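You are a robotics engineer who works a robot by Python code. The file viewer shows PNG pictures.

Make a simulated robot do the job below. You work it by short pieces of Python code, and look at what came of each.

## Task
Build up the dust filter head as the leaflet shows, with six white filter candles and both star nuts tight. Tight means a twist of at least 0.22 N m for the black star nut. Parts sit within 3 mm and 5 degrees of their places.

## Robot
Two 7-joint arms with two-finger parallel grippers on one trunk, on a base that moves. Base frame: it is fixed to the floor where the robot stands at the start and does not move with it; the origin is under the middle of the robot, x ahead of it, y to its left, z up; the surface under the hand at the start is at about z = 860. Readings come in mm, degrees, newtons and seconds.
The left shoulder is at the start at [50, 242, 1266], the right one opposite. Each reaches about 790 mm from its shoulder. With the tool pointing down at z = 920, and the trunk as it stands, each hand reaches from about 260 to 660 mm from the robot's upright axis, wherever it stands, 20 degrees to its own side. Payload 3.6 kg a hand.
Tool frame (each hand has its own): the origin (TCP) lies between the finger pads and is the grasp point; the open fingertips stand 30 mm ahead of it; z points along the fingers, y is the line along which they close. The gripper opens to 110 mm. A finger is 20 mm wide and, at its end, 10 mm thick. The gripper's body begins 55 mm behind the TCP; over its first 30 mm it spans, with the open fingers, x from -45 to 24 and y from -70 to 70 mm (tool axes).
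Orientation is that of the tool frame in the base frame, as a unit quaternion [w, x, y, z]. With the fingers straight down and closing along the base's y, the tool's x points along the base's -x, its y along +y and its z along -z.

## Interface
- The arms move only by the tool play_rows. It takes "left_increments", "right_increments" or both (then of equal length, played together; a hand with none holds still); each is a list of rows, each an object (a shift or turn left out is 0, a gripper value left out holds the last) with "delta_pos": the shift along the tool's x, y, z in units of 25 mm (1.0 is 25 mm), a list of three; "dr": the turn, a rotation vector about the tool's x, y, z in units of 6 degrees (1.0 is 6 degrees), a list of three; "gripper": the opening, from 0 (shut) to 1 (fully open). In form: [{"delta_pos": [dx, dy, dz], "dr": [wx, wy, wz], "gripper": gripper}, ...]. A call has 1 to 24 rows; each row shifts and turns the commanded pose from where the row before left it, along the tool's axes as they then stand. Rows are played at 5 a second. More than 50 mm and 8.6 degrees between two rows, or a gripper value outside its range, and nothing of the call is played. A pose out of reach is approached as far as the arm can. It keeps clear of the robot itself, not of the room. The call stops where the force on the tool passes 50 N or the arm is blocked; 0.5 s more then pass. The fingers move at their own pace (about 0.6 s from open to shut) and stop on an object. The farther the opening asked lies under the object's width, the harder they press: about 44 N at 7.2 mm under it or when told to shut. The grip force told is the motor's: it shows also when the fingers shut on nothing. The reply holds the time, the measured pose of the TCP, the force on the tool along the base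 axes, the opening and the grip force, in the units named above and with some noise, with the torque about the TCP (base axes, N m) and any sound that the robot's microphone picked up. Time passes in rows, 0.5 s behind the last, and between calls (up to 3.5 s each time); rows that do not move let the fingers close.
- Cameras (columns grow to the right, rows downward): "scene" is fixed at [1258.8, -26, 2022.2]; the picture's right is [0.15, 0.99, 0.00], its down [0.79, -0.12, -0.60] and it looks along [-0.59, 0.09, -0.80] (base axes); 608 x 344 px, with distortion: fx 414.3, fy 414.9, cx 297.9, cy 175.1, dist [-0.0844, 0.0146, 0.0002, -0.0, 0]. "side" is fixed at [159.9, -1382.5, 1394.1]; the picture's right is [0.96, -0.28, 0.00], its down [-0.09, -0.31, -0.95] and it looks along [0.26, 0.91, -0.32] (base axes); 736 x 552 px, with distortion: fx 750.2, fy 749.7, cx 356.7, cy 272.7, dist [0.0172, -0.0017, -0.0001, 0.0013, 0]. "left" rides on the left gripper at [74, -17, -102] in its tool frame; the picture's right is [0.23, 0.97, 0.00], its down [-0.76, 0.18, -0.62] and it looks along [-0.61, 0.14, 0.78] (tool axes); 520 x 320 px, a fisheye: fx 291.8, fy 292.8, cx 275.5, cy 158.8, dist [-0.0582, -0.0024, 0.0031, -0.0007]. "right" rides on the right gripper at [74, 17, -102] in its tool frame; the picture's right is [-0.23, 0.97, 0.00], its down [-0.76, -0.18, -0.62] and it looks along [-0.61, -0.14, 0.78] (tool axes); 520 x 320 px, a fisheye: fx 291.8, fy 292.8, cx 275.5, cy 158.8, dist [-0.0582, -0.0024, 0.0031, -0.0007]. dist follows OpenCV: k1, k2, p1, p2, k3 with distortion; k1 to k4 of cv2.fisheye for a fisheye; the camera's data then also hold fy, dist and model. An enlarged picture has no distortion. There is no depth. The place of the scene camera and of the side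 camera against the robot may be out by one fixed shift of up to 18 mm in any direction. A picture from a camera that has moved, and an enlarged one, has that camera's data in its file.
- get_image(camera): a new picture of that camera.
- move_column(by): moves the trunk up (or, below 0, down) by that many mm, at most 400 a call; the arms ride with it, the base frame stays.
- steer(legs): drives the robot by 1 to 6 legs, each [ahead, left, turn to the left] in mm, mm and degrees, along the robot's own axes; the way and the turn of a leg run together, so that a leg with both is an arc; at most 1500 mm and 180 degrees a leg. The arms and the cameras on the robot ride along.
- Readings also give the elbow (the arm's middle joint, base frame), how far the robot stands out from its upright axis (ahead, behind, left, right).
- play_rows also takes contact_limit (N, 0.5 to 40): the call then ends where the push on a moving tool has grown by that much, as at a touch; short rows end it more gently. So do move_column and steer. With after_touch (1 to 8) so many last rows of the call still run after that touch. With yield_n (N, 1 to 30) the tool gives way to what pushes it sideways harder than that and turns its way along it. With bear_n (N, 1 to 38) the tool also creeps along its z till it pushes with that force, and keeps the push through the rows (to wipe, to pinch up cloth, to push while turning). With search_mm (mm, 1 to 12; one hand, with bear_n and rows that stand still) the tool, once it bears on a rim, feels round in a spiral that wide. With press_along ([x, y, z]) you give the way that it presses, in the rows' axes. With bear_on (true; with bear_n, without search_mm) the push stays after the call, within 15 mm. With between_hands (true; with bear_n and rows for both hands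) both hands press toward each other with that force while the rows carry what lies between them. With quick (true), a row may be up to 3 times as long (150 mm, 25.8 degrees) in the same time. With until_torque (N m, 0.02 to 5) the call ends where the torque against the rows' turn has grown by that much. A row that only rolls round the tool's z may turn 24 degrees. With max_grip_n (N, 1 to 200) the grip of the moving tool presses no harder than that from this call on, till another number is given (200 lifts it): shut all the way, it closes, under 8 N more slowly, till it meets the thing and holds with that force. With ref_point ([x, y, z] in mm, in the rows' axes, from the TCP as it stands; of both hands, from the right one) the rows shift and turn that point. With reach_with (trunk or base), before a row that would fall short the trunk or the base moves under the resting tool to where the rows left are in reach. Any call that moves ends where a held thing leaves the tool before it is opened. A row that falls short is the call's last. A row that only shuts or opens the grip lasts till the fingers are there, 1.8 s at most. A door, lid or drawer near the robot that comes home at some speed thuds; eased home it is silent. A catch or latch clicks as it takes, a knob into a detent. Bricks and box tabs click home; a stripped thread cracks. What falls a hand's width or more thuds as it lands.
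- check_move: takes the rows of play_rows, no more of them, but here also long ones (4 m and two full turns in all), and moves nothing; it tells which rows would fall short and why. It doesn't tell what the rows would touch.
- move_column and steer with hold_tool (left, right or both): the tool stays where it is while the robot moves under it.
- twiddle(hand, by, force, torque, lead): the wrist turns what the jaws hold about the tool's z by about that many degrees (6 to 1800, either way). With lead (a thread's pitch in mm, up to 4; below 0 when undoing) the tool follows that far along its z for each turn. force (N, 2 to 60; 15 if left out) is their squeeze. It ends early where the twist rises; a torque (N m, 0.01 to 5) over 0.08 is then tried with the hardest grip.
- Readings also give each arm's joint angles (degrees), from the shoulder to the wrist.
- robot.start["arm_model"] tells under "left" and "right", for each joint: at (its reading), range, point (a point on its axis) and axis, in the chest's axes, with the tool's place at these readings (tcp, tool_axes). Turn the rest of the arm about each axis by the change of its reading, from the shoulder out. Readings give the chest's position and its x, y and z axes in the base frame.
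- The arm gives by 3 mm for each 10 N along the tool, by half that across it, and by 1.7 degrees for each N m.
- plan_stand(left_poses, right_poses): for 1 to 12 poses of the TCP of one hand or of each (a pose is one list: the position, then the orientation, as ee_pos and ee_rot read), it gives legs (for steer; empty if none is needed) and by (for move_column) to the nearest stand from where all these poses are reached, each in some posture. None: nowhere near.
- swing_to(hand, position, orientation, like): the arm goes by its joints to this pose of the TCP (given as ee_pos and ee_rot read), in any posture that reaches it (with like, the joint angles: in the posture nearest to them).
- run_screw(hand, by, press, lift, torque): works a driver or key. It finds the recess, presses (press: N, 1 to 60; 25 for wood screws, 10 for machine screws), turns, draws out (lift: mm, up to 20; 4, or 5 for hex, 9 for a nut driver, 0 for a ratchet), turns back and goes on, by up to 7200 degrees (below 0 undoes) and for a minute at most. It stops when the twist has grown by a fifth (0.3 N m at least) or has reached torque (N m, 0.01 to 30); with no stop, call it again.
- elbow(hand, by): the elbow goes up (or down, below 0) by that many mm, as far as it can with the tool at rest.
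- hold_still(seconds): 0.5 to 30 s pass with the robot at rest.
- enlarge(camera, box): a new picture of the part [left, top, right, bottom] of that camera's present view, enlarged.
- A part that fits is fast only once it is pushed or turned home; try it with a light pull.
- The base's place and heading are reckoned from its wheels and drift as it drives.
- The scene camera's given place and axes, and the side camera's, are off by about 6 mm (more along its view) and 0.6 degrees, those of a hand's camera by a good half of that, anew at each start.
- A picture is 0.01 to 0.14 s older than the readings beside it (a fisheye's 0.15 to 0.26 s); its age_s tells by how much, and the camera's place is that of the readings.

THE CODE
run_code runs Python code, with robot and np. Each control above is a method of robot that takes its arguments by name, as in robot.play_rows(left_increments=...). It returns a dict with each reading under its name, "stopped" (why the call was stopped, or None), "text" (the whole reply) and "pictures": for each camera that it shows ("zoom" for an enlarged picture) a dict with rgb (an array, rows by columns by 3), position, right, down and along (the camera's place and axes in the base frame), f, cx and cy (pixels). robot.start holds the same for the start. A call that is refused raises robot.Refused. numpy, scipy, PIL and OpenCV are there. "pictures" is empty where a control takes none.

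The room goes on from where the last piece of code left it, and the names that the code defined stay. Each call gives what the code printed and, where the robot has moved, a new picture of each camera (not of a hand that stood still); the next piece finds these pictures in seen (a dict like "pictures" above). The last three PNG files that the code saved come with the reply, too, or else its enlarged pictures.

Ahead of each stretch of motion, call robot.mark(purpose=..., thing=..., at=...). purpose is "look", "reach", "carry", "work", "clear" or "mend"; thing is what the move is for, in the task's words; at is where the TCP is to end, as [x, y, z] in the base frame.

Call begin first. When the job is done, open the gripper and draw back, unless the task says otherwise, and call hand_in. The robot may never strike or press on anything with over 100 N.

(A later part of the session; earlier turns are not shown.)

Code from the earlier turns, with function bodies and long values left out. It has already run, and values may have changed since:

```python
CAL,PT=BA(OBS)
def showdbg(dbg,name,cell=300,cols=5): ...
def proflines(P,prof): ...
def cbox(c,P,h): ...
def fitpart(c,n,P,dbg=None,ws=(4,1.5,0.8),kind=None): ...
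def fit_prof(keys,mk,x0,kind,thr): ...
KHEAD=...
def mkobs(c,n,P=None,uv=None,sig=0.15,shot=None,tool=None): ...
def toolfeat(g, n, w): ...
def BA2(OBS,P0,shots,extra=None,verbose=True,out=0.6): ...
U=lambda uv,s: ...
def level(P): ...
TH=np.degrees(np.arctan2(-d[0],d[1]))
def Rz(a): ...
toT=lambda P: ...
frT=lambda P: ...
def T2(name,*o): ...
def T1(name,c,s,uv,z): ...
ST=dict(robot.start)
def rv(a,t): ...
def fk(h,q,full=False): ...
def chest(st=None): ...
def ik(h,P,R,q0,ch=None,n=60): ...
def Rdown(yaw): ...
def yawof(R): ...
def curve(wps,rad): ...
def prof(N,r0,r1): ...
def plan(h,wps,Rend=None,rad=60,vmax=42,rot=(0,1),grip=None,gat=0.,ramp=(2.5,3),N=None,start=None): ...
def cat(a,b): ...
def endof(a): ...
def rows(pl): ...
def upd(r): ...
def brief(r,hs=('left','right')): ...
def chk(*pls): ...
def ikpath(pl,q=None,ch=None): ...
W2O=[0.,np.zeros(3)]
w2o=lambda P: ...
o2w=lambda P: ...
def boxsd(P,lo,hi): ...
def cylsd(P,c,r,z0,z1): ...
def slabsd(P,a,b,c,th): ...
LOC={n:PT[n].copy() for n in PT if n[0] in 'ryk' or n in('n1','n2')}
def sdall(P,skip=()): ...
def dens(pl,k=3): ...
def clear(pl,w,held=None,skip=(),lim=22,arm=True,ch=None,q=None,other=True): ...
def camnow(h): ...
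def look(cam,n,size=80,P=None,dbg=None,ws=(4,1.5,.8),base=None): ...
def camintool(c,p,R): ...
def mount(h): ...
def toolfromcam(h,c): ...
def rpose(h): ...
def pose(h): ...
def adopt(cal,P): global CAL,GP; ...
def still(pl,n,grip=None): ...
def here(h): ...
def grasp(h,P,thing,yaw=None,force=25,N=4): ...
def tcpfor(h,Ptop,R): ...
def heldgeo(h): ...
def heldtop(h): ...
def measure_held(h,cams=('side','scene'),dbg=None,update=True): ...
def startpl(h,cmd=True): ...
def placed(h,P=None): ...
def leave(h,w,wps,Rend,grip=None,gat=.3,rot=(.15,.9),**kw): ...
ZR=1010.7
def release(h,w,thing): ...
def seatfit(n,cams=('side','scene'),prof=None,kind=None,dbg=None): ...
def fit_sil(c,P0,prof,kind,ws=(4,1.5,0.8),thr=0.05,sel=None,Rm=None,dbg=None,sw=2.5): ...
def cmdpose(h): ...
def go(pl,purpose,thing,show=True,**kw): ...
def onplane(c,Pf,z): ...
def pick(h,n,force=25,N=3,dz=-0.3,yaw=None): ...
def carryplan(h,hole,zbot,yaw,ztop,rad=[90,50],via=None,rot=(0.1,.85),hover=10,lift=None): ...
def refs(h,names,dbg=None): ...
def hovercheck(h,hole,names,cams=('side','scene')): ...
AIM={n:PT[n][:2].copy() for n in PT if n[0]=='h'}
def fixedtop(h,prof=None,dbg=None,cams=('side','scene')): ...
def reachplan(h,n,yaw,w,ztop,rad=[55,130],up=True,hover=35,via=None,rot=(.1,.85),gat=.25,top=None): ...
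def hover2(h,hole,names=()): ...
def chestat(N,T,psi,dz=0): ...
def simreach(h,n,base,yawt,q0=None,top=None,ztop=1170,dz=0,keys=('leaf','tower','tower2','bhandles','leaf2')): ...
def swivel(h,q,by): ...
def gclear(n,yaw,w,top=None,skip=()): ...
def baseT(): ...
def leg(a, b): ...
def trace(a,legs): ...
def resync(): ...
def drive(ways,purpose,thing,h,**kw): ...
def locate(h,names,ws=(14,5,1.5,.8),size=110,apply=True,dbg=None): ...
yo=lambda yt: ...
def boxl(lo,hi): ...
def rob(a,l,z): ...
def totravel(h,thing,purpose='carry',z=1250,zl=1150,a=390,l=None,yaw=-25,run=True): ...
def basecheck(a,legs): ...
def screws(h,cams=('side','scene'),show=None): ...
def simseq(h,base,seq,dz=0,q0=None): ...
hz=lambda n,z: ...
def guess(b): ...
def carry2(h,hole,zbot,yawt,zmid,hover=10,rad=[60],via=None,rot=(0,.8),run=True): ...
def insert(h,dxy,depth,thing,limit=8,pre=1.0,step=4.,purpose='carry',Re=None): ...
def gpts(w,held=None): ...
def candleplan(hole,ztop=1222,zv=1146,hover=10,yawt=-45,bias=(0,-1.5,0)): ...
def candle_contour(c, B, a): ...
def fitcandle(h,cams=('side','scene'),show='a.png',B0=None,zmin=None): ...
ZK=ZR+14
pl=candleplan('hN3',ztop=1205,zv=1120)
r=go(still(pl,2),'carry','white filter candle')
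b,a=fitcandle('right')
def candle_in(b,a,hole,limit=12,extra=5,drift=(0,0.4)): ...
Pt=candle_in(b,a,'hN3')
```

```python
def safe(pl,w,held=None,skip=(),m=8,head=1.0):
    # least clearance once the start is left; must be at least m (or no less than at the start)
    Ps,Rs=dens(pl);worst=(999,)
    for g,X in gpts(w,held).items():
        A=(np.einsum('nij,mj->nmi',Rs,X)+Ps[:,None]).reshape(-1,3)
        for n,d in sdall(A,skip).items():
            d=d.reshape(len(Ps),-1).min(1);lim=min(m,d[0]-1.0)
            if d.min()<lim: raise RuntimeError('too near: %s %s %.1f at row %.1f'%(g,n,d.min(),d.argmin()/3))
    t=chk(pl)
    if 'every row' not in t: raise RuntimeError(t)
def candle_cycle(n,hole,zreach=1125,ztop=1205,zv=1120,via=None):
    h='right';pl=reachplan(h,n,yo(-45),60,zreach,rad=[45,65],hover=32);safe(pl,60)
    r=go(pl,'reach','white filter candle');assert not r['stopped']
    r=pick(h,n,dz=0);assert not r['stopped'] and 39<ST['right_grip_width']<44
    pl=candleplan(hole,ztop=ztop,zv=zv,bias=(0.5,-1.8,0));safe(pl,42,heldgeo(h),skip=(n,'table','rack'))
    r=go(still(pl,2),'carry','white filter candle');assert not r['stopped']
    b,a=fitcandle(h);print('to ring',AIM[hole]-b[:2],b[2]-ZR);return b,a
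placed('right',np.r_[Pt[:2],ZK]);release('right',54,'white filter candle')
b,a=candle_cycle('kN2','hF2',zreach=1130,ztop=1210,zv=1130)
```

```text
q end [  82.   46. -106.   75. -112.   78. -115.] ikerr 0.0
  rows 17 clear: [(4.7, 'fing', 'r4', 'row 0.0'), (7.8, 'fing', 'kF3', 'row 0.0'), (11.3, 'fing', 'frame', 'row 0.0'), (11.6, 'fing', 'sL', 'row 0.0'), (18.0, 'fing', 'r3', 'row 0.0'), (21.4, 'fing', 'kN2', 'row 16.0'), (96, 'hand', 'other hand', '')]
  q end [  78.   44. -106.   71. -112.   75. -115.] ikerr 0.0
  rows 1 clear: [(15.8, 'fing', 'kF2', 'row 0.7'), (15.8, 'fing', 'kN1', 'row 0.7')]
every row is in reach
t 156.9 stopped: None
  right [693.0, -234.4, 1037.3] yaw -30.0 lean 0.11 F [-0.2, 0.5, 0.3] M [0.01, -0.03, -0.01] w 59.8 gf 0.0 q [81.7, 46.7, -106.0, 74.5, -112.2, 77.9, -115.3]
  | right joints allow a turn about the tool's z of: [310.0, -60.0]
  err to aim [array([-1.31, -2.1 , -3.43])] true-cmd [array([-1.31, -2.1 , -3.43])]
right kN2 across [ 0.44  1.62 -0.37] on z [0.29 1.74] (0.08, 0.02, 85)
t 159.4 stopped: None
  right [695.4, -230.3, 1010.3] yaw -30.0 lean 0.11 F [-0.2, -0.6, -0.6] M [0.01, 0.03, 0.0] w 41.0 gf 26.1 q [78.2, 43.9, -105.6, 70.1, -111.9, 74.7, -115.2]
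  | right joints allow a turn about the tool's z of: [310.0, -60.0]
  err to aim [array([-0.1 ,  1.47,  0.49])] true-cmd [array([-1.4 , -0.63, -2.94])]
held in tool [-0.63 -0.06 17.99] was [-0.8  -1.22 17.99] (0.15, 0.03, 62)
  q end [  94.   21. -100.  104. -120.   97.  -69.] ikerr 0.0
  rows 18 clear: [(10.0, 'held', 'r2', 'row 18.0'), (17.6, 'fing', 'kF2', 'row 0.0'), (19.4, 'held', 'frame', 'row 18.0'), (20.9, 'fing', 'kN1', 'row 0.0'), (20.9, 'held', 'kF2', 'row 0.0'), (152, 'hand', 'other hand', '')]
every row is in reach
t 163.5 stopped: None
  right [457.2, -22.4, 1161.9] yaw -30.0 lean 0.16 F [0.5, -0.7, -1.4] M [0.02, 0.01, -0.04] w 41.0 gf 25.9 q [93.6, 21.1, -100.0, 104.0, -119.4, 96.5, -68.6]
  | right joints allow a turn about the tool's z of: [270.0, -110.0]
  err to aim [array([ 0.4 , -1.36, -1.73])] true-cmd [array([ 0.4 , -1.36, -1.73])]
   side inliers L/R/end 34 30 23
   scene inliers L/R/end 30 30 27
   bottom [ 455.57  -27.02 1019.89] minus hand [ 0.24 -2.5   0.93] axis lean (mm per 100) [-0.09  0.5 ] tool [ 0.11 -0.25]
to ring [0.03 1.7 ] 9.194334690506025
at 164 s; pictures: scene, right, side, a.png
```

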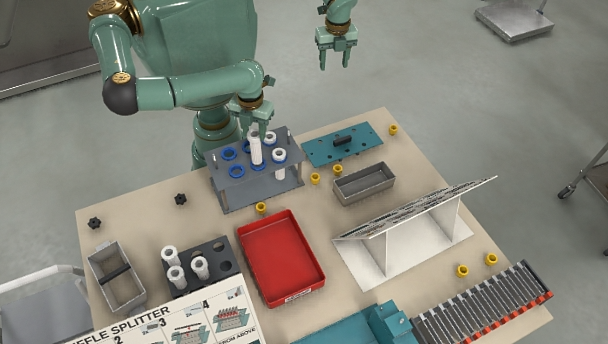

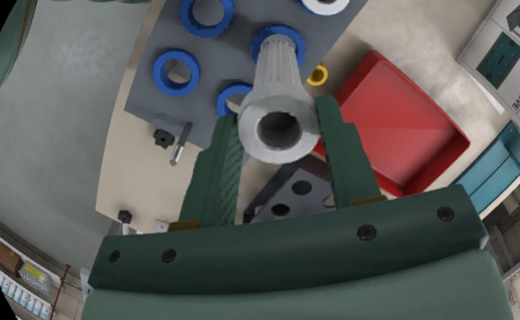

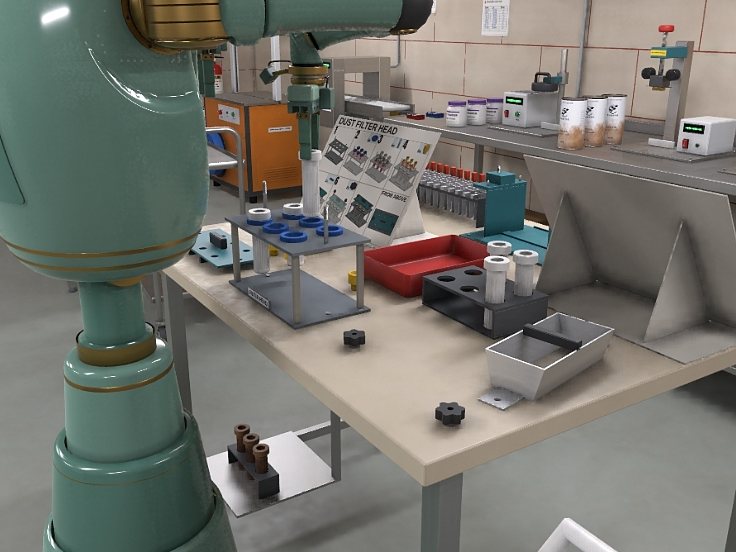

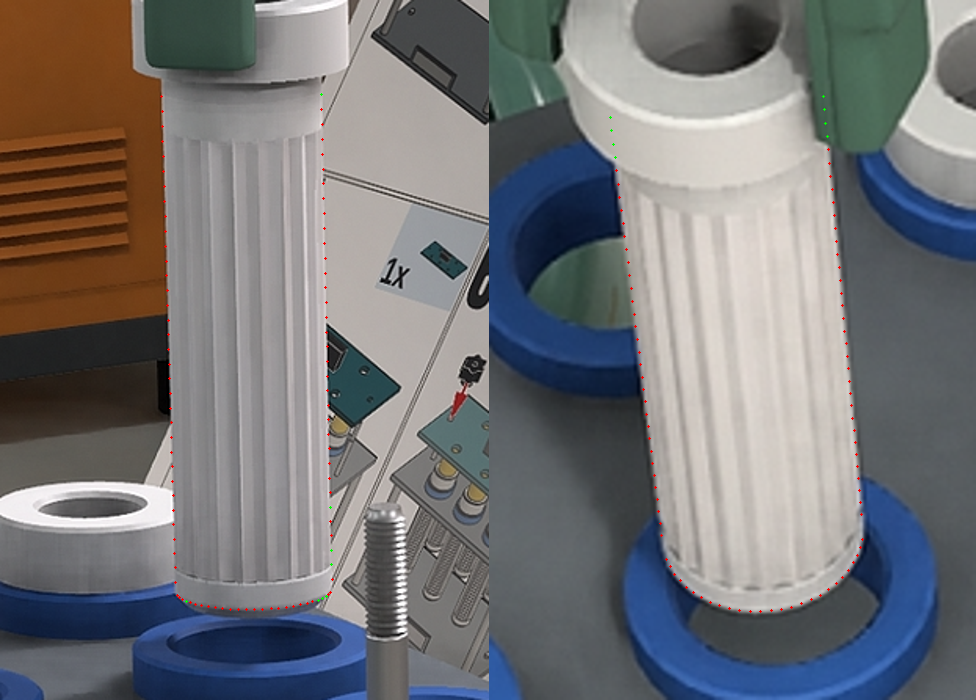

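```python
def candle_done(Pt,hole):
    d=Pt-np.r_[PT[hole][:2],ZK];assert abs(d[2])<0.8 and np.hypot(*d[:2])<2.2,d
    placed('right',np.r_[Pt[:2],ZK]);release('right',54,'white filter candle')
Pt=candle_in(b,a,'hF2');candle_done(Pt,'hF2')
b,a=candle_cycle('kF2','hN2',zreach=1130,ztop=1215,zv=1130)
```

```text
move [-0.05  1.65] -> [-0.25  0.58] 124.19433469050614
t 169.3 stopped: stopped in row 24 (right hand): the force on the tool changed by as much as was asked; the commanded pose now lies on the row's line, as far along as the tool got
  right [457.3, -21.2, 1042.2] yaw -30.0 lean 0.16 F [0.5, -1.4, 2.4] M [0.01, -0.04, -0.01] w 41.0 gf 26.1 q [80.9, 18.3, -106.4, 96.5, -127.4, 85.1, -65.1]
  | right joints allow a turn about the tool's z of: [260.0, -120.0] / stopped in row 24 (right hand): the force on the tool changed by as much as was asked; the commanded pose now lies on the row's line, as far along as the tool got
  err to aim [array([-1.2 , -1.  ,  4.78])] true-cmd [array([0., 0., 0.])]
   side across [0.87 0.02 0.83] (0.11, 0.03, 83)
   scene across [-0.13 -1.06  0.11] (0.12, 0.06, 54)
   top by fixed cameras [ 454.69  -26.37 1024.65] minus hand [ 0.64 -1.06  1.09] [0.0, 0.0]
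head minus seat [-0.53 -0.87 -0.05]
  q end [  81.   33. -105.   46. -104.   81. -133.] ikerr 0.0
  rows 16 clear: [(4.4, 'fing', 'r2', 'row 0.0'), (8.0, 'fing', 'kN2', 'row 0.0'), (10.2, 'fing', 'frame', 'row 0.0'), (13.7, 'fing', 'r6', 'row 0.0'), (16.9, 'fing', 'r5', 'row 0.0'), (18.1, 'fing', 'kN3', 'row 0.0'), (18.9, 'fing', 'r3', 'row 0.0'), (21.4, 'fing', 'kF2', 'row 15.0'), (171, 'hand', 'other hand', '')]
  q end [  76.   30. -104.   39. -103.   78. -135.] ikerr 0.0
  rows 1 clear: [(15.8, 'fing', 'kF1', 'row 0.7')]
every row is in reach
t 173.4 stopped: None
  right [755.3, -215.7, 1041.0] yaw -30.0 lean 0.26 F [-0.1, -0.7, -0.4] M [0.01, -0.03, 0.02] w 59.9 gf 0.2 q [81.0, 33.7, -106.1, 46.7, -103.9, 80.4, -132.6]
  | right joints allow a turn about the tool's z of: [310.0, -40.0]
  err to aim [array([-2.08, -1.67,  0.56])] true-cmd [array([-2.08, -1.67,  0.56])]
right kF2 across [-0.18  1.41 -0.54] on z [-0.4   1.59] (0.09, 0.02, 86)
t 176.4 stopped: None
  right [758.1, -213.0, 1008.2] yaw -30.1 lean 0.51 F [0.3, 1.1, 1.3] M [0.06, -0.04, -0.02] w 40.6 gf 25.5 q [76.5, 28.5, -105.1, 36.6, -102.1, 78.6, -136.5]
  | right joints allow a turn about the tool's z of: [310.0, -30.0]
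  err to aim [array([ 0.62, -0.1 ,  0.32])] true-cmd [array([-1.47, -1.77,  0.87])]
held in tool [-0.51 -0.04 17.82] was [ 0.58 -0.11 17.82] (0.01, 0.03, 65)
  q end [  95.   18. -101.  117. -120.   95.  -52.] ikerr 0.0
  rows 21 clear: [(10.0, 'held', 'r3', 'row 21.0'), (19.4, 'held', 'frame', 'row 21.0'), (20.4, 'fing', 'kF1', 'row 0.0'), (150, 'hand', 'other hand', '')]
every row is in reach
t 181.1 stopped: None
  right [384.3, -38.8, 1162.9] yaw -30.0 lean 0.23 F [0.7, -0.4, -0.1] M [-0.02, -0.03, 0.0] w 40.6 gf 26.1 q [94.1, 18.6, -100.6, 117.0, -121.5, 96.3, -52.8]
  | right joints allow a turn about the tool's z of: [250.0, -120.0]
  err to aim [array([-0.01, -1.16, -0.8 ])] true-cmd [array([-0.01, -1.16, -0.8 ])]
   side inliers L/R/end 27 34 27
   scene inliers L/R/end 18 31 27
   bottom [ 383.21  -45.94 1020.67] minus hand [ 0.64 -0.7   0.76] axis lean (mm per 100) [-0.72  0.2 ] tool [-0.48  0.  ]
to ring [-0.8   0.07] 9.967874497733192
at 181 s; pictures: scene, right, side, a.png
```

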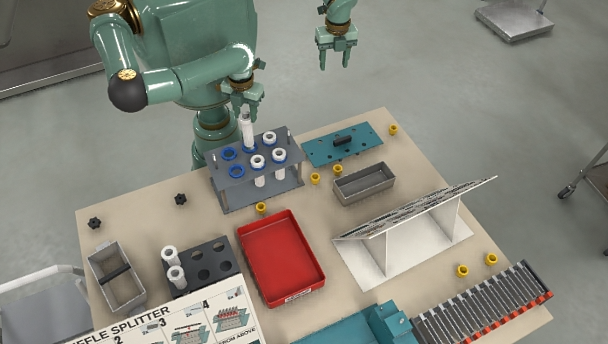

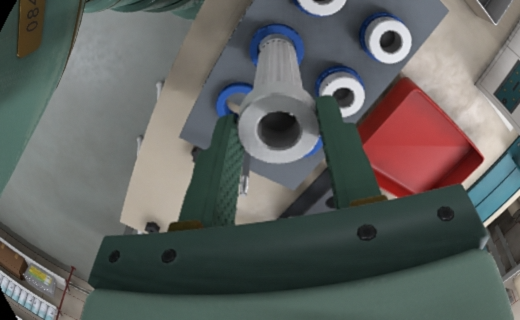

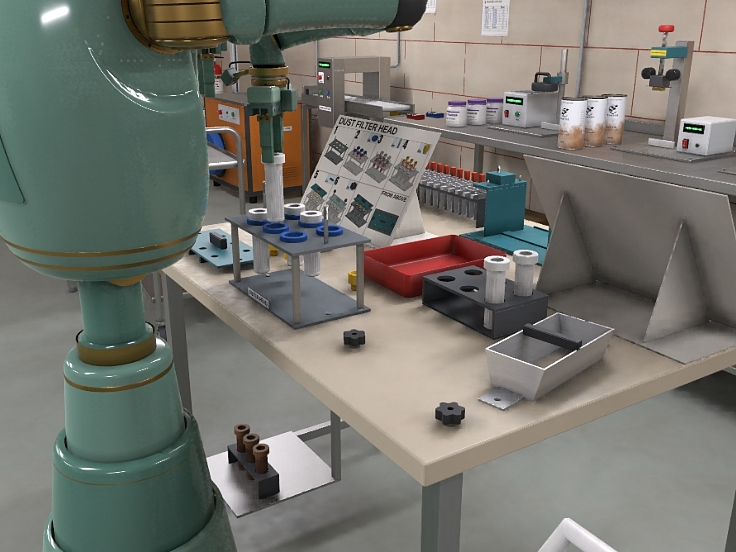

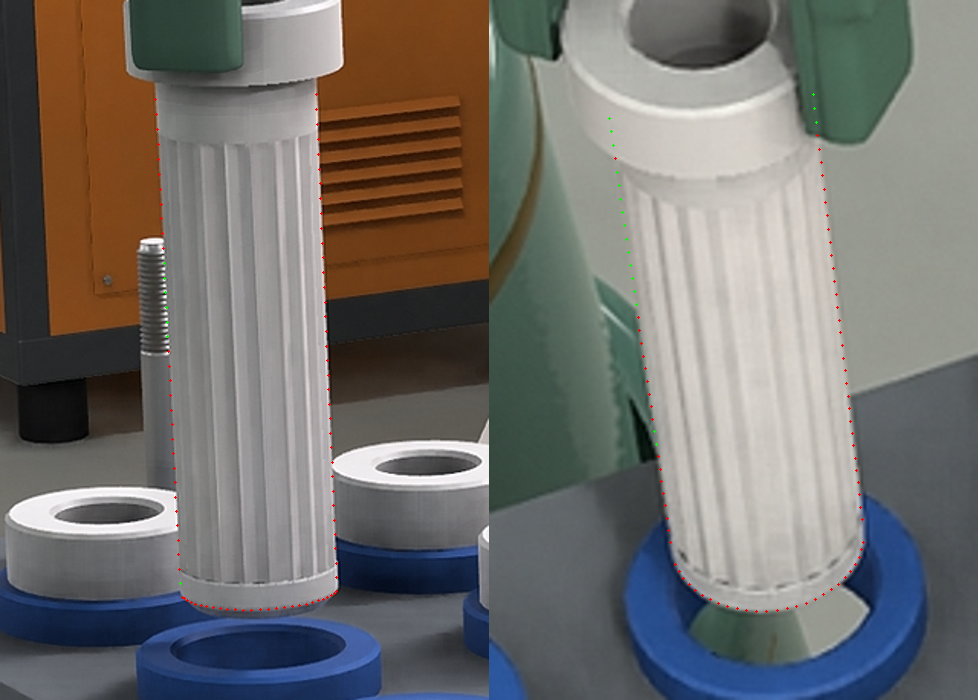

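```python
Pt=candle_in(b,a,'hN2',drift=(0,0));candle_done(Pt,'hN2')
b,a=candle_cycle('kN1','hF1',zreach=1140,ztop=1215,zv=1130)
```

```text
move [-0.83 -0.13] -> [-0.11 -0.88] 124.96787449773319
t 187.0 stopped: stopped in row 24 (right hand): the force on the tool changed by as much as was asked; the commanded pose now lies on the row's line, as far along as the tool got
  right [384.3, -38.0, 1041.9] yaw -30.1 lean 0.26 F [0.4, 0.1, 2.7] M [0.03, 0.02, -0.03] w 40.6 gf 26.3 q [81.4, 16.0, -110.2, 109.3, -132.5, 85.7, -49.0]
  | right joints allow a turn about the tool's z of: [240.0, -140.0] / stopped in row 24 (right hand): the force on the tool changed by as much as was asked; the commanded pose now lies on the row's line, as far along as the tool got
  err to aim [array([-1.42,  1.21,  5.62])] true-cmd [array([0., 0., 0.])]
   side across [ 1.08 -0.15  0.13] (0.13, 0.05, 78)
   scene across [ 0.54 -0.55 -0.47] (0.04, 0.06, 55)
   top by fixed cameras [ 381.46  -45.45 1024.75] minus hand [ 1.05 -0.53  0.19] [0.1, 0.1]
head minus seat [-0.87  1.15  0.05]
  q end [  85.   52. -113.   73. -106.   74. -122.] ikerr 0.0
  rows 18 clear: [(5.2, 'fing', 'r3', 'row 0.0'), (8.7, 'fing', 'kF2', 'row 0.0'), (11.0, 'fing', 'frame', 'row 0.0'), (12.6, 'fing', 'r4', 'row 0.0'), (16.6, 'fing', 'kF3', 'row 0.0'), (18.7, 'fing', 'r1', 'row 0.0'), (21.4, 'fing', 'kN1', 'row 17.0'), (161, 'hand', 'other hand', '')]
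  q end [  81.   50. -112.   69. -105.   70. -122.] ikerr 0.0
  rows 1 clear: [(15.8, 'fing', 'kF1', 'row 0.7')]
every row is in reach
t 191.6 stopped: None
  right [713.0, -297.7, 1038.2] yaw -30.1 lean 0.00 F [0.2, 0.7, 0.2] M [-0.01, 0.02, 0.0] w 60.1 gf 0.0 q [84.7, 52.1, -111.8, 72.2, -106.1, 74.0, -122.9]
  | right joints allow a turn about the tool's z of: [300.0, -50.0]
  err to aim [array([ 1.95, -1.07, -1.63])] true-cmd [array([ 1.95, -1.07, -1.63])]
right kN1 across [1.26 1.26 0.05] on z [1.28 1.24] (0.09, 0.02, 84)
t 194.5 stopped: None
  right [710.0, -295.1, 1010.3] yaw -30.1 lean 0.16 F [0.4, -0.1, 0.5] M [0.02, -0.01, 0.01] w 40.5 gf 26.2 q [80.6, 49.9, -111.1, 68.7, -105.2, 70.7, -122.5]
  | right joints allow a turn about the tool's z of: [300.0, -50.0]
  err to aim [array([-1.43,  1.15,  0.57])] true-cmd [array([ 0.52,  0.08, -1.06])]
held in tool [-1.2   0.   18.06] was [-1.86 -0.25 18.06] (0.11, 0.03, 62)
  q end [  98.   33. -105.  114. -118.   92.  -68.] ikerr 0.0
  rows 18 clear: [(10.0, 'held', 'r5', 'row 18.0'), (19.4, 'held', 'frame', 'row 18.0'), (19.8, 'fing', 'kF1', 'row 0.0'), (217, 'hand', 'other hand', '')]
every row is in reach
t 198.6 stopped: None
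  right [475.3, -87.1, 1164.8] yaw -30.1 lean 0.00 F [0.3, -0.4, 0.0] M [-0.01, 0.0, 0.03] w 40.5 gf 26.0 q [97.5, 33.0, -104.7, 114.4, -117.5, 92.5, -68.8]
  | right joints allow a turn about the tool's z of: [270.0, -110.0]
  err to aim [array([ 0.59, -0.66,  0.41])] true-cmd [array([ 0.59, -0.66,  0.41])]
   side inliers L/R/end 31 32 19
   scene inliers L/R/end 30 29 27
   bottom [ 474.22  -92.67 1022.39] minus hand [ 0.51 -0.92  1.28] axis lean (mm per 100) [ 0.06 -0.22] tool [0.16 0.02]
to ring [-0.34 -0.19] 11.690272545339667
at 199 s; pictures: scene, right, side, a.png
```

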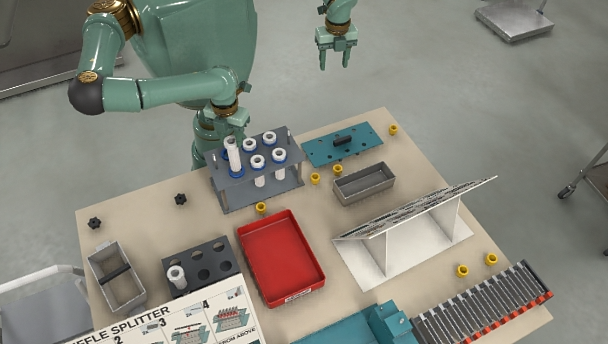

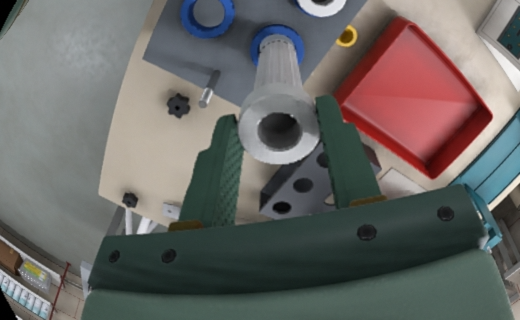

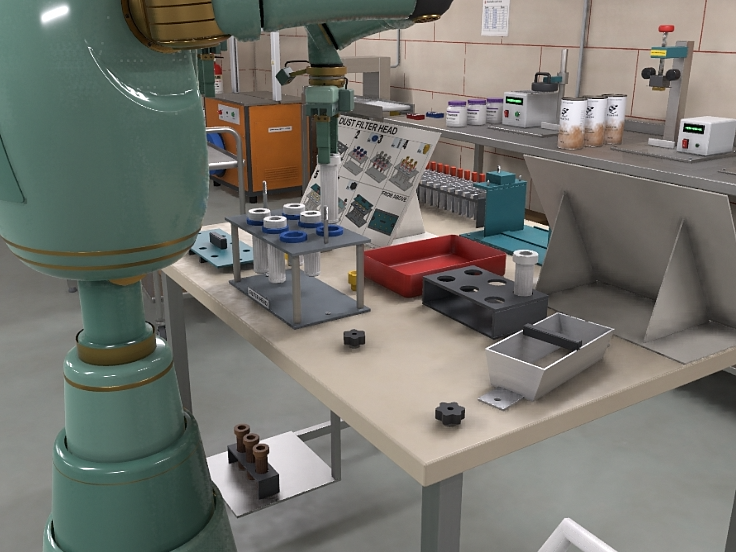

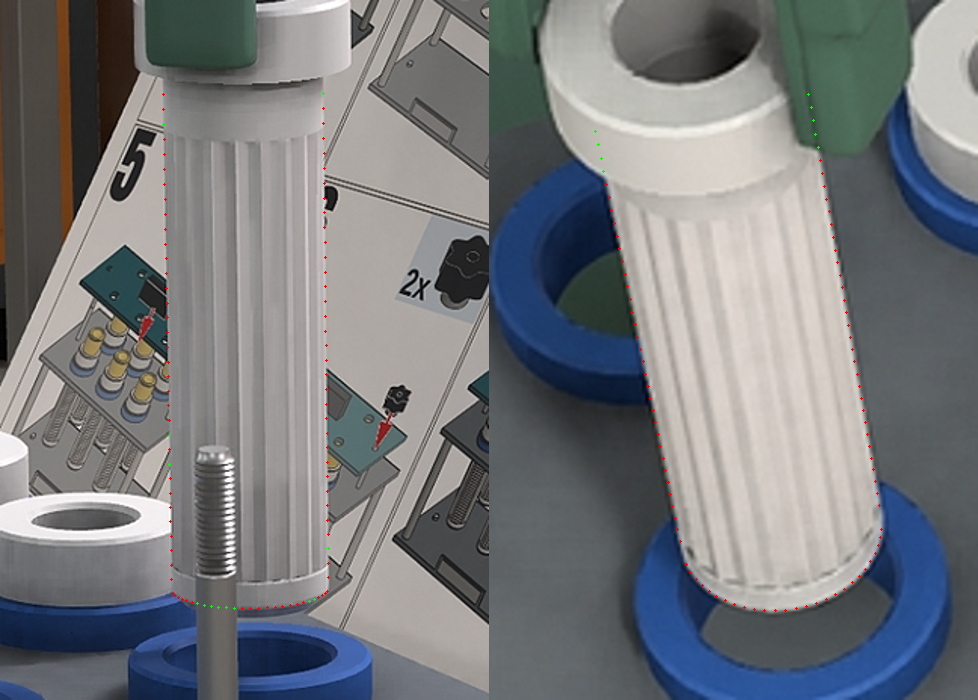

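```python
Pt=candle_in(b,a,'hF1',drift=(-0.4,0.4));candle_done(Pt,'hF1')
b,a=candle_cycle('kF1','hN1',zreach=1140,ztop=1232,zv=1130)
```

```text
move [-0.17 -0.14] -> [ 0.59 -0.21] 126.69027254533967
t 204.6 stopped: stopped in row 24 (right hand): the force on the tool changed by as much as was asked; the commanded pose now lies on the row's line, as far along as the tool got
  right [473.6, -87.2, 1044.5] yaw -30.1 lean 0.00 F [0.6, -0.1, 1.8] M [0.0, 0.02, 0.01] w 40.5 gf 25.6 q [83.6, 29.5, -110.9, 106.3, -127.5, 81.0, -64.3]
  | right joints allow a turn about the tool's z of: [260.0, -120.0] / stopped in row 24 (right hand): the force on the tool changed by as much as was asked; the commanded pose now lies on the row's line, as far along as the tool got
  err to aim [array([0.36, 0.99, 6.23])] true-cmd [array([0., 0., 0.])]
   side across [-0.66  0.09 -0.26] (0.13, 0.02, 79)
   scene across [-0.4  -0.81  0.37] (0.09, 0.04, 54)
   top by fixed cameras [ 474.03  -91.72 1024.59] minus hand [-0.83 -0.82 -0.06] [0.1, 0.1]
head minus seat [-0.45  1.   -0.11]
  q end [  81.   38. -109.   43.  -99.   79. -140.] ikerr 0.0
  rows 16 clear: [(3.6, 'fing', 'r5', 'row 0.0'), (7.7, 'fing', 'kN1', 'row 0.0'), (11.3, 'fing', 'frame', 'row 0.0'), (13.5, 'fing', 'r2', 'row 0.0'), (14.9, 'fing', 'sR', 'row 0.0'), (17.1, 'fing', 'kN2', 'row 0.0'), (19.0, 'fing', 'r1', 'row 0.0'), (21.4, 'fing', 'kF1', 'row 15.0'), (234, 'hand', 'other hand', '')]
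  q end [  76.   34. -108.   36.  -97.   76. -143.] ikerr 0.0
  rows 1 clear: []
every row is in reach
t 208.5 stopped: None
  right [773.6, -276.7, 1040.4] yaw -29.7 lean 0.11 F [0.7, -0.6, 0.0] M [-0.01, -0.01, 0.01] w 59.8 gf 0.1 q [81.0, 38.0, -108.7, 43.2, -99.2, 79.0, -141.0]
  | right joints allow a turn about the tool's z of: [310.0, -30.0]
  err to aim [array([-0.58,  2.17, -0.18])] true-cmd [array([-0.58,  2.17, -0.18])]
right kF1 across [ 0.4   2.42 -0.71] on z [0.12 2.66] (-0.01, 0.02, 81)
t 211.2 stopped: None
  right [775.0, -277.9, 1009.8] yaw -29.7 lean 0.26 F [0.8, -0.4, 1.1] M [-0.02, -0.1, -0.01] w 40.5 gf 26.9 q [76.2, 34.0, -107.2, 35.0, -97.3, 76.3, -144.1]
  | right joints allow a turn about the tool's z of: [320.0, -20.0]
  err to aim [array([ 0.05, -1.  ,  0.23])] true-cmd [array([-0.52,  1.18,  0.05])]
held in tool [-0.14  0.   17.73] was [ 0.61  0.77 17.73] (-0.03, 0.03, 66)
  q end [  98.   31. -105.  128. -120.   92.  -53.] ikerr 0.0
  rows 22 clear: [(10.0, 'held', 'r1', 'row 22.0'), (19.4, 'held', 'frame', 'row 22.0'), (21.5, 'held', 'sR', 'row 17.3'), (216, 'hand', 'other hand', '')]
every row is in reach
t 216.1 stopped: None
  right [402.3, -106.9, 1162.8] yaw -29.8 lean 0.11 F [-0.1, 0.0, -0.4] M [0.07, 0.02, 0.03] w 40.5 gf 25.8 q [97.4, 31.1, -105.3, 128.0, -121.1, 92.3, -53.2]
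  | right joints allow a turn about the tool's z of: [260.0, -130.0]
  err to aim [array([-1.58,  0.78,  0.98])] true-cmd [array([-1.58,  0.78,  0.98])]
   side inliers L/R/end 34 33 26
   scene inliers L/R/end 31 34 27
   bottom [ 400.46 -112.33 1021.19] minus hand [-0.02 -1.78 -0.49] axis lean (mm per 100) [0.59 0.53] tool [-0.23  0.06]
to ring [ 1.83 -0.68] 10.492257443667881
at 216 s; pictures: scene, right, side, a.png
```

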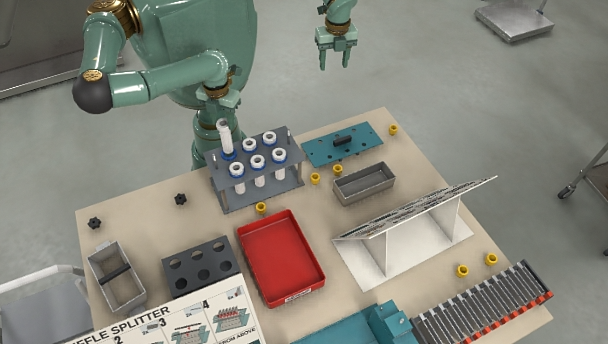

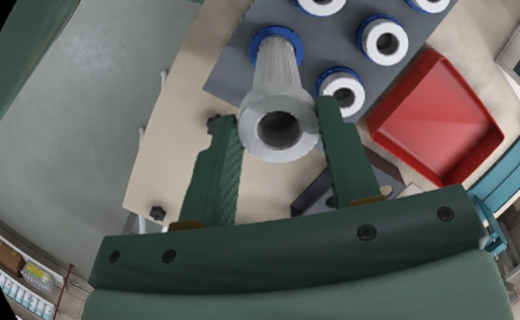

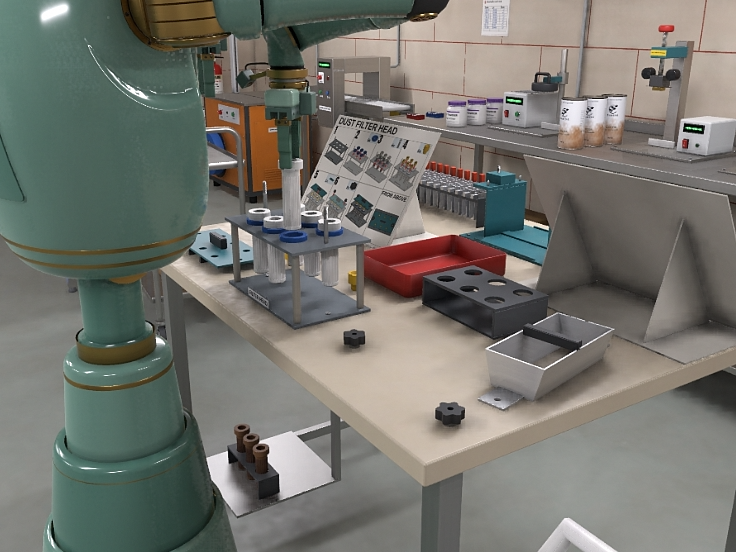

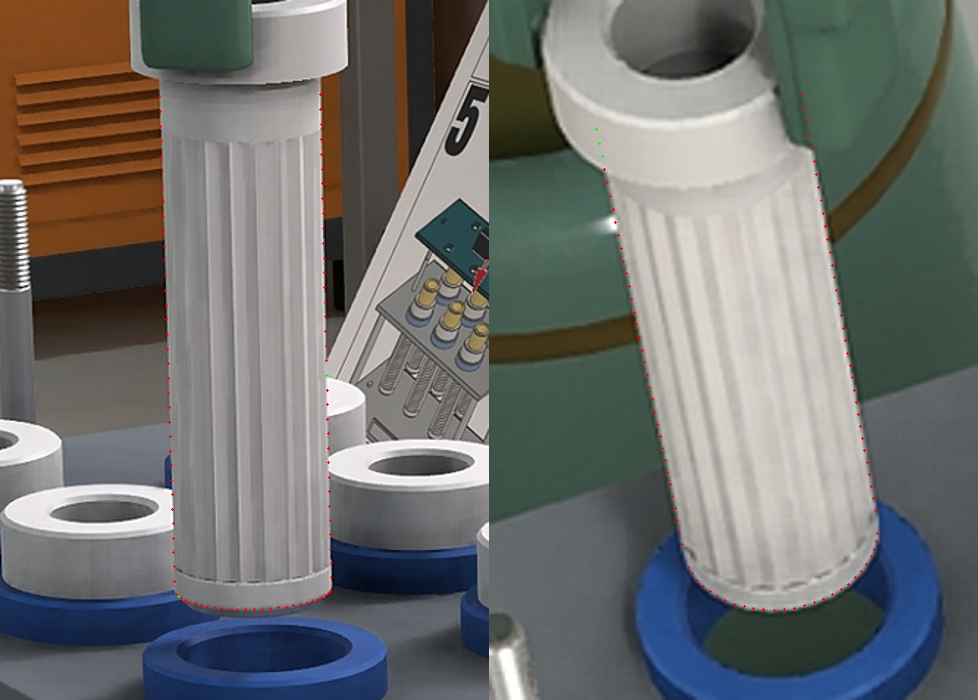

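```python
Pt=candle_in(b,a,'hN1',drift=(-0.4,0.6));candle_done(Pt,'hN1')
pl=totravel('right','white filter candle',purpose='clear',zl=1190,run=False);safe(pl,54)
qR=list(ikpath(pl)[-1][0])
for n in('y5','y6'):
    for y in(-180,-150,-120,-90): print(n,y,gclear(n,y+TH,48))
print('y1',[(y,gclear('y1',y+TH,48)) for y in(-90,-70,-45,0)])
```

```text
move [ 1.63 -0.87] -> [ 0.91 -2.41] 125.492257443668
t 221.9 stopped: stopped in row 24 (right hand): the force on the tool changed by as much as was asked; the commanded pose now lies on the row's line, as far along as the tool got
  right [404.7, -107.6, 1042.2] yaw -29.7 lean 0.41 F [0.1, -0.4, 1.9] M [0.05, -0.03, -0.01] w 40.5 gf 25.9 q [83.5, 28.3, -114.9, 119.8, -135.5, 82.2, -48.7]
  | right joints allow a turn about the tool's z of: [250.0, -150.0] / stopped in row 24 (right hand): the force on the tool changed by as much as was asked; the commanded pose now lies on the row's line, as far along as the tool got
  err to aim [array([2.29, 0.44, 4.25])] true-cmd [array([0., 0., 0.])]
   side across [-0.   -0.04 -0.14] (0.1, 0.03, 79)
   scene across [-0.14 -1.28  0.23] (0.11, 0.07, 53)
   top by fixed cameras [ 403.28 -113.61 1024.62] minus hand [-0.22 -1.28  0.19] [0.0, 0.0]
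head minus seat [ 1.62 -0.06 -0.08]
  q end [ 118.   55. -114.  117. -108.   99. -128.] ikerr 0.0
  rows 10 clear: [(1.8, 'fing', 'r1', 'row 0.0'), (4.6, 'fing', 'kF1', 'row 0.0'), (10.7, 'fing', 'frame', 'row 0.0'), (16.9, 'fing', 'r3', 'row 0.0'), (19.9, 'fing', 'r5', 'row 0.0'), (21.5, 'fing', 'kF2', 'row 0.0'), (232, 'hand', 'other hand', '')]
every row is in reach
y5 -180 []
y5 -150 [(22.3, 'body', 'brack'), (29.4, 'fing', 'brack')]
y5 -120 [(18.8, 'fing', 'brack'), (20.4, 'body', 'brack'), (33.5, 'body', 'leafg')]
y5 -90 [(18.9, 'fing', 'brack'), (20.4, 'body', 'brack')]
y6 -180 [(34.1, 'body', 'brack')]
y6 -150 [(20.4, 'body', 'brack'), (21.8, 'fing', 'brack')]
y6 -120 [(11.2, 'fing', 'brack'), (20.4, 'body', 'brack')]
y6 -90 [(11.3, 'fing', 'brack'), (20.4, 'body', 'brack')]
y1 [(-90, [(-19.2, 'body', 'frame'), (-1.2, 'fing', 'frame'), (-1.1, 'body', 'r2'), (3.6, 'body', 'kN2'), (3.6, 'body', 'r5'), (3.8, 'cam', 'frame'), (6.3, 'body', 'kN1'), (12.2, 'fing', 'tray'), (19.8, 'wrist', 'kN2'), (20.5, 'fing', 'r2'), (21.1, 'cam', 'r2'), (21.3, 'wrist', 'kN1'), (21.5, 'cam', 'r6'), (21.7, 'wrist', 'r2'), (24.1, 'wrist', 'r5'), (24.9, 'fing', 'kN2'), (25.1, 'cam', 'kN3'), (25.1, 'wrist', 'frame'), (25.8, 'fing', 'r5'), (26.0, 'cam', 'kN2'), (28.5, 'fing', 'kN1')]), (-70, [(-23.9, 'body', 'frame'), (-7.9, 'cam', 'frame'), (-2.5, 'fing', 'frame'), (5.8, 'cam', 'r2'), (5.8, 'cam', 'r6'), (7.9, 'body', 'r5'), (8.4, 'body', 'r2'), (10.2, 'cam', 'kN3'), (10.7, 'body', 'kN1'), (10.8, 'cam', 'kN2'), (10.8, 'fing', 'tray'), (12.1, 'body', 'kN2'), (19.8, 'wrist', 'kN2'), (21.3, 'wrist', 'kN1'), (21.7, 'wrist', 'r2'), (24.1, 'wrist', 'r5'), (25.1, 'wrist', 'frame'), (25.7, 'fing', 'r5'), (27.2, 'fing', 'r2'), (28.6, 'fing', 'kN1'), (31.3, 'fing', 'kN2')]), (-45, [(-19.1, 'body',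 'frame'), (-11.3, 'cam', 'kN2'), (-7.9, 'cam', 'frame'), (-3.1, 'cam', 'r2'), (2.8, 'fing', 'frame'), (3.6, 'body', 'r5'), (6.3, 'body', 'kN1'), (11.2, 'cam', 'r6'), (15.4, 'cam', 'kN3'), (16.1, 'fing', 'tray'), (18.6, 'wrist', 'kN2'), (21.0, 'wrist', 'r2'), (22.4, 'wrist', 'kN1'), (24.8, 'fing', 'r5'), (25.0, 'wrist', 'r5'), (25.1, 'wrist', 'frame'), (26.0, 'cam', 'r5'), (27.6, 'fing', 'kN1'), (28.6, 'cam', 'kN1'), (30.0, 'body', 'r2'), (34.0, 'body', 'kN2')]), (0, [(-11.3, 'cam', 'kN1'), (-11.3, 'cam', 'kN2'), (-7.9, 'cam', 'frame'), (-3.1, 'cam', 'r2'), (-3.1, 'cam', 'r5'), (14.8, 'body', 'frame'), (18.2, 'wrist', 'kN2'), (20.8, 'wrist', 'r2'), (21.4, 'wrist', 'kN1'), (24.3, 'wrist', 'r5'), (25.1, 'wrist', 'frame'), (27.8, 'fing', 'frame'), (32.0, 'body', 'r2'), (33.1, 'body', 'r5')])]
at 222 s; pictures: scene, right, side, a.png
```

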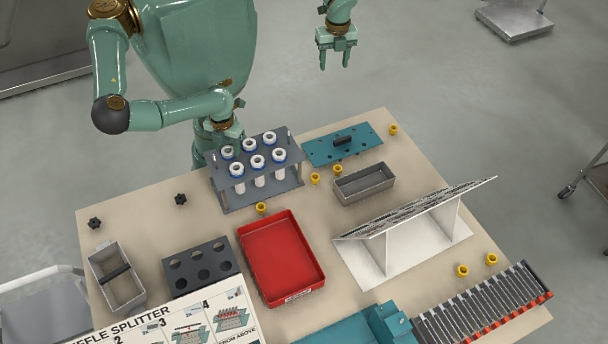

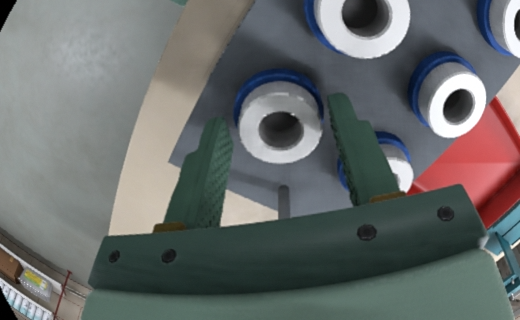

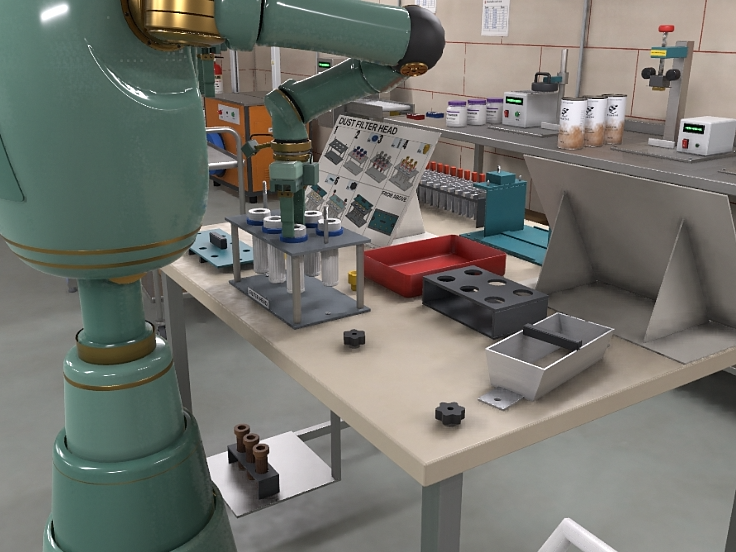

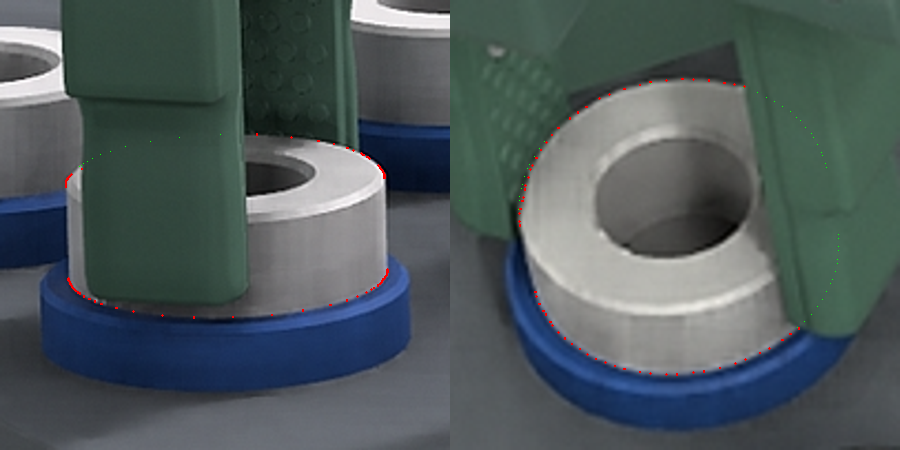

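```python
r=go(pl,'clear','white filter candle')
CANDAT={'hF3':'kN3','hN3':'kF3','hF2':'kN2','hN2':'kF2','hF1':'kN1','hN1':'kF1'}
for hh,n in CANDAT.items():
    P=seatfit(n)
    if P is not None and np.linalg.norm(P-LOC[n])<2.5: LOC[n][:2]=P[:2]
    print(hh,LOC[n]-PT[hh]);AIM[hh]=LOC[n][:2].copy()
res=[]
for N in(950,1000,1050,1100,1150,1200):
  for T_ in(720,760,800):
    for ps in(-80,-90,-100,-110,-120):
        b=(N,T_,ps)
        for nl,nr in(('y5','y6'),('y6','y5')):
            l=simreach('left',nl,b,-150 if nl=='y5' else -160,ztop=1200)
            if l[0]>0.5 or l[2][3]<25: continue
            r_=simreach('right',nr,b,-150,ztop=1200)
            if r_[0]>0.5 or r_[2][3]<25: continue
            res.append((min(l[1],r_[1]),b,nl,nr,l[1:],r_[1:]))
res.sort(key=lambda x:-x[0])
for x in res[:10]: print(x)
```

```text
t 224.9 stopped: None
  right [549.4, -211.8, 1250.6] yaw 2.9 lean 0.11 F [0.3, 0.6, 0.2] M [-0.01, 0.04, -0.03] w 53.8 gf 0.1 q [118.1, 56.3, -112.8, 117.5, -108.2, 100.2, -128.4]
  | right joints allow a turn about the tool's z of: [330.0, -40.0]
  err to aim [array([-1.64, -1.5 , -0.01])] true-cmd [array([-1.64, -1.5 , -0.01])]
   side [-0.37  0.06 -0.06] (0.09, 0.03, 73)
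   scene [-0.01 -0.11  0.  ] (0.09, 0.03, 90)
kN3 at [ 436.24   42.97 1024.57] off [-0.29 -0.06 -0.13] [0.1, 0.1]
hF3 [ 0.34  1.5  23.08]
   side [-0.15  0.03  0.01] (0.09, 0.02, 76)
   scene [ 0.04 -0.05 -0.04] (0.08, 0.03, 90)
kF3 at [ 362.89   20.9  1024.66] off [-0.09 -0.02 -0.04] [0.1, 0.1]
hN3 [-0.15  0.38 23.07]
   side [-0.04 -0.01 -0.06] (0.09, 0.02, 70)
   scene [ 0.05 -0.07 -0.04] (0.08, 0.04, 90)
kN2 at [ 454.67  -26.43 1024.63] off [-0.02 -0.06 -0.07] [0.0, 0.0]
hF2 [-0.55 -0.93 23.08]
   side [ 0.   -0.   -0.01] (0.1, 0.02, 71)
   scene [ 0.08 -0.04 -0.07] (0.08, 0.03, 90)
kF2 at [ 381.49  -45.47 1024.66] off [ 0.04 -0.02 -0.04] [0.0, 0.0]
hN2 [-0.83  1.13 23.08]
   side [-0.07  0.   -0.06] (0.1, 0.02, 86)
   scene [ 0.12 -0.06 -0.09] (0.09, 0.03, 90)
kN1 at [ 474.03  -91.76 1024.59] off [-0.   -0.03 -0.11] [0.1, 0.1]
hF1 [-0.45  0.96 23.09]
   side [-0.11  0.01 -0.06] (0.11, 0.02, 90)
   scene [ 0.12 -0.26 -0.08] (0.09, 0.04, 90)
kF1 at [ 403.23 -113.83 1024.61] off [-0.05 -0.23 -0.09] [0.1, 0.1]
hN1 [ 1.56 -0.29 23.08]
(69, (1100, 800, -120), 'y5', 'y6', (74, array([  65.,   10., -102.,   43.,  103.,  -71.,   27.]), 25, 4), (69, array([  62.,  -22., -113.,   27., -114.,   72., -113.]), 1, 2))
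(57, (1150, 760, -120), 'y5', 'y6', (74, array([  65.,    1., -103.,   38.,  103.,  -72.,   31.]), 24, 2), (57, array([  68.,   -5., -115.,   56., -118.,   69.,  -99.]), 18, 2))
(51, (1100, 760, -120), 'y5', 'y6', (74, array([  66.,   14., -104.,   57.,   98.,  -71.,   39.]), 25, 4), (51, array([  67.,  -12., -116.,   53., -118.,   70.,  -96.]), 11, 2))
(51, (1200, 720, -110), 'y6', 'y5', (86, array([  62.,  -17., -110.,   42.,   97.,  -74.,   39.]), 6, 2), (51, array([  68.,    3., -111.,   46., -112.,   68., -111.]), 26, 2))
(49, (1000, 800, -110), 'y5', 'y6', (74, array([  65.,   14., -101.,   52.,   99.,  -72.,   23.]), 25, 4), (49, array([  62.,  -22., -114.,   33., -116.,   72.,  -97.]), 1, 2))
(48, (1050, 760, -120), 'y5', 'y6', (74, array([  66.,   24., -105.,   69.,   94.,  -69.,   42.]), 25, 4), (48, array([  64.,  -19., -117.,   47., -118.,   71.,  -94.]), 4, 2))
(48, (1050, 800, -110), 'y5', 'y6', (74, array([  64.,    2., -100.,   35.,  102.,  -73.,   18.]), 25, 4), (48, array([  66.,  -13., -114.,   45., -117.,   71.,  -94.]), 10, 2))
(44, (1150, 720, -120), 'y5', 'y6', (74, array([  66.,    5., -106.,   52.,   99.,  -71.,   43.]), 25, 4), (44, array([  69.,    1., -117.,   71., -124.,   68.,  -89.]), 24, 2))
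(42, (1150, 720, -110), 'y6', 'y5', (86, array([  64.,   -5., -111.,   63.,   92.,  -74.,   48.]), 18, 2), (42, array([  67.,   -2., -111.,   44., -113.,   69., -107.]), 21, 2))
(41, (1150, 760, -100), 'y6', 'y5', (86, array([  60.,  -22., -107.,   33.,   97.,  -75.,   24.]), 1, 2), (41, array([  68.,    6., -109.,   45., -111.,   68., -105.]), 26, 4))
at 225 s; pictures: scene, right, side, 648_zoom.png, 649_zoom.png, 650_zoom.png
```

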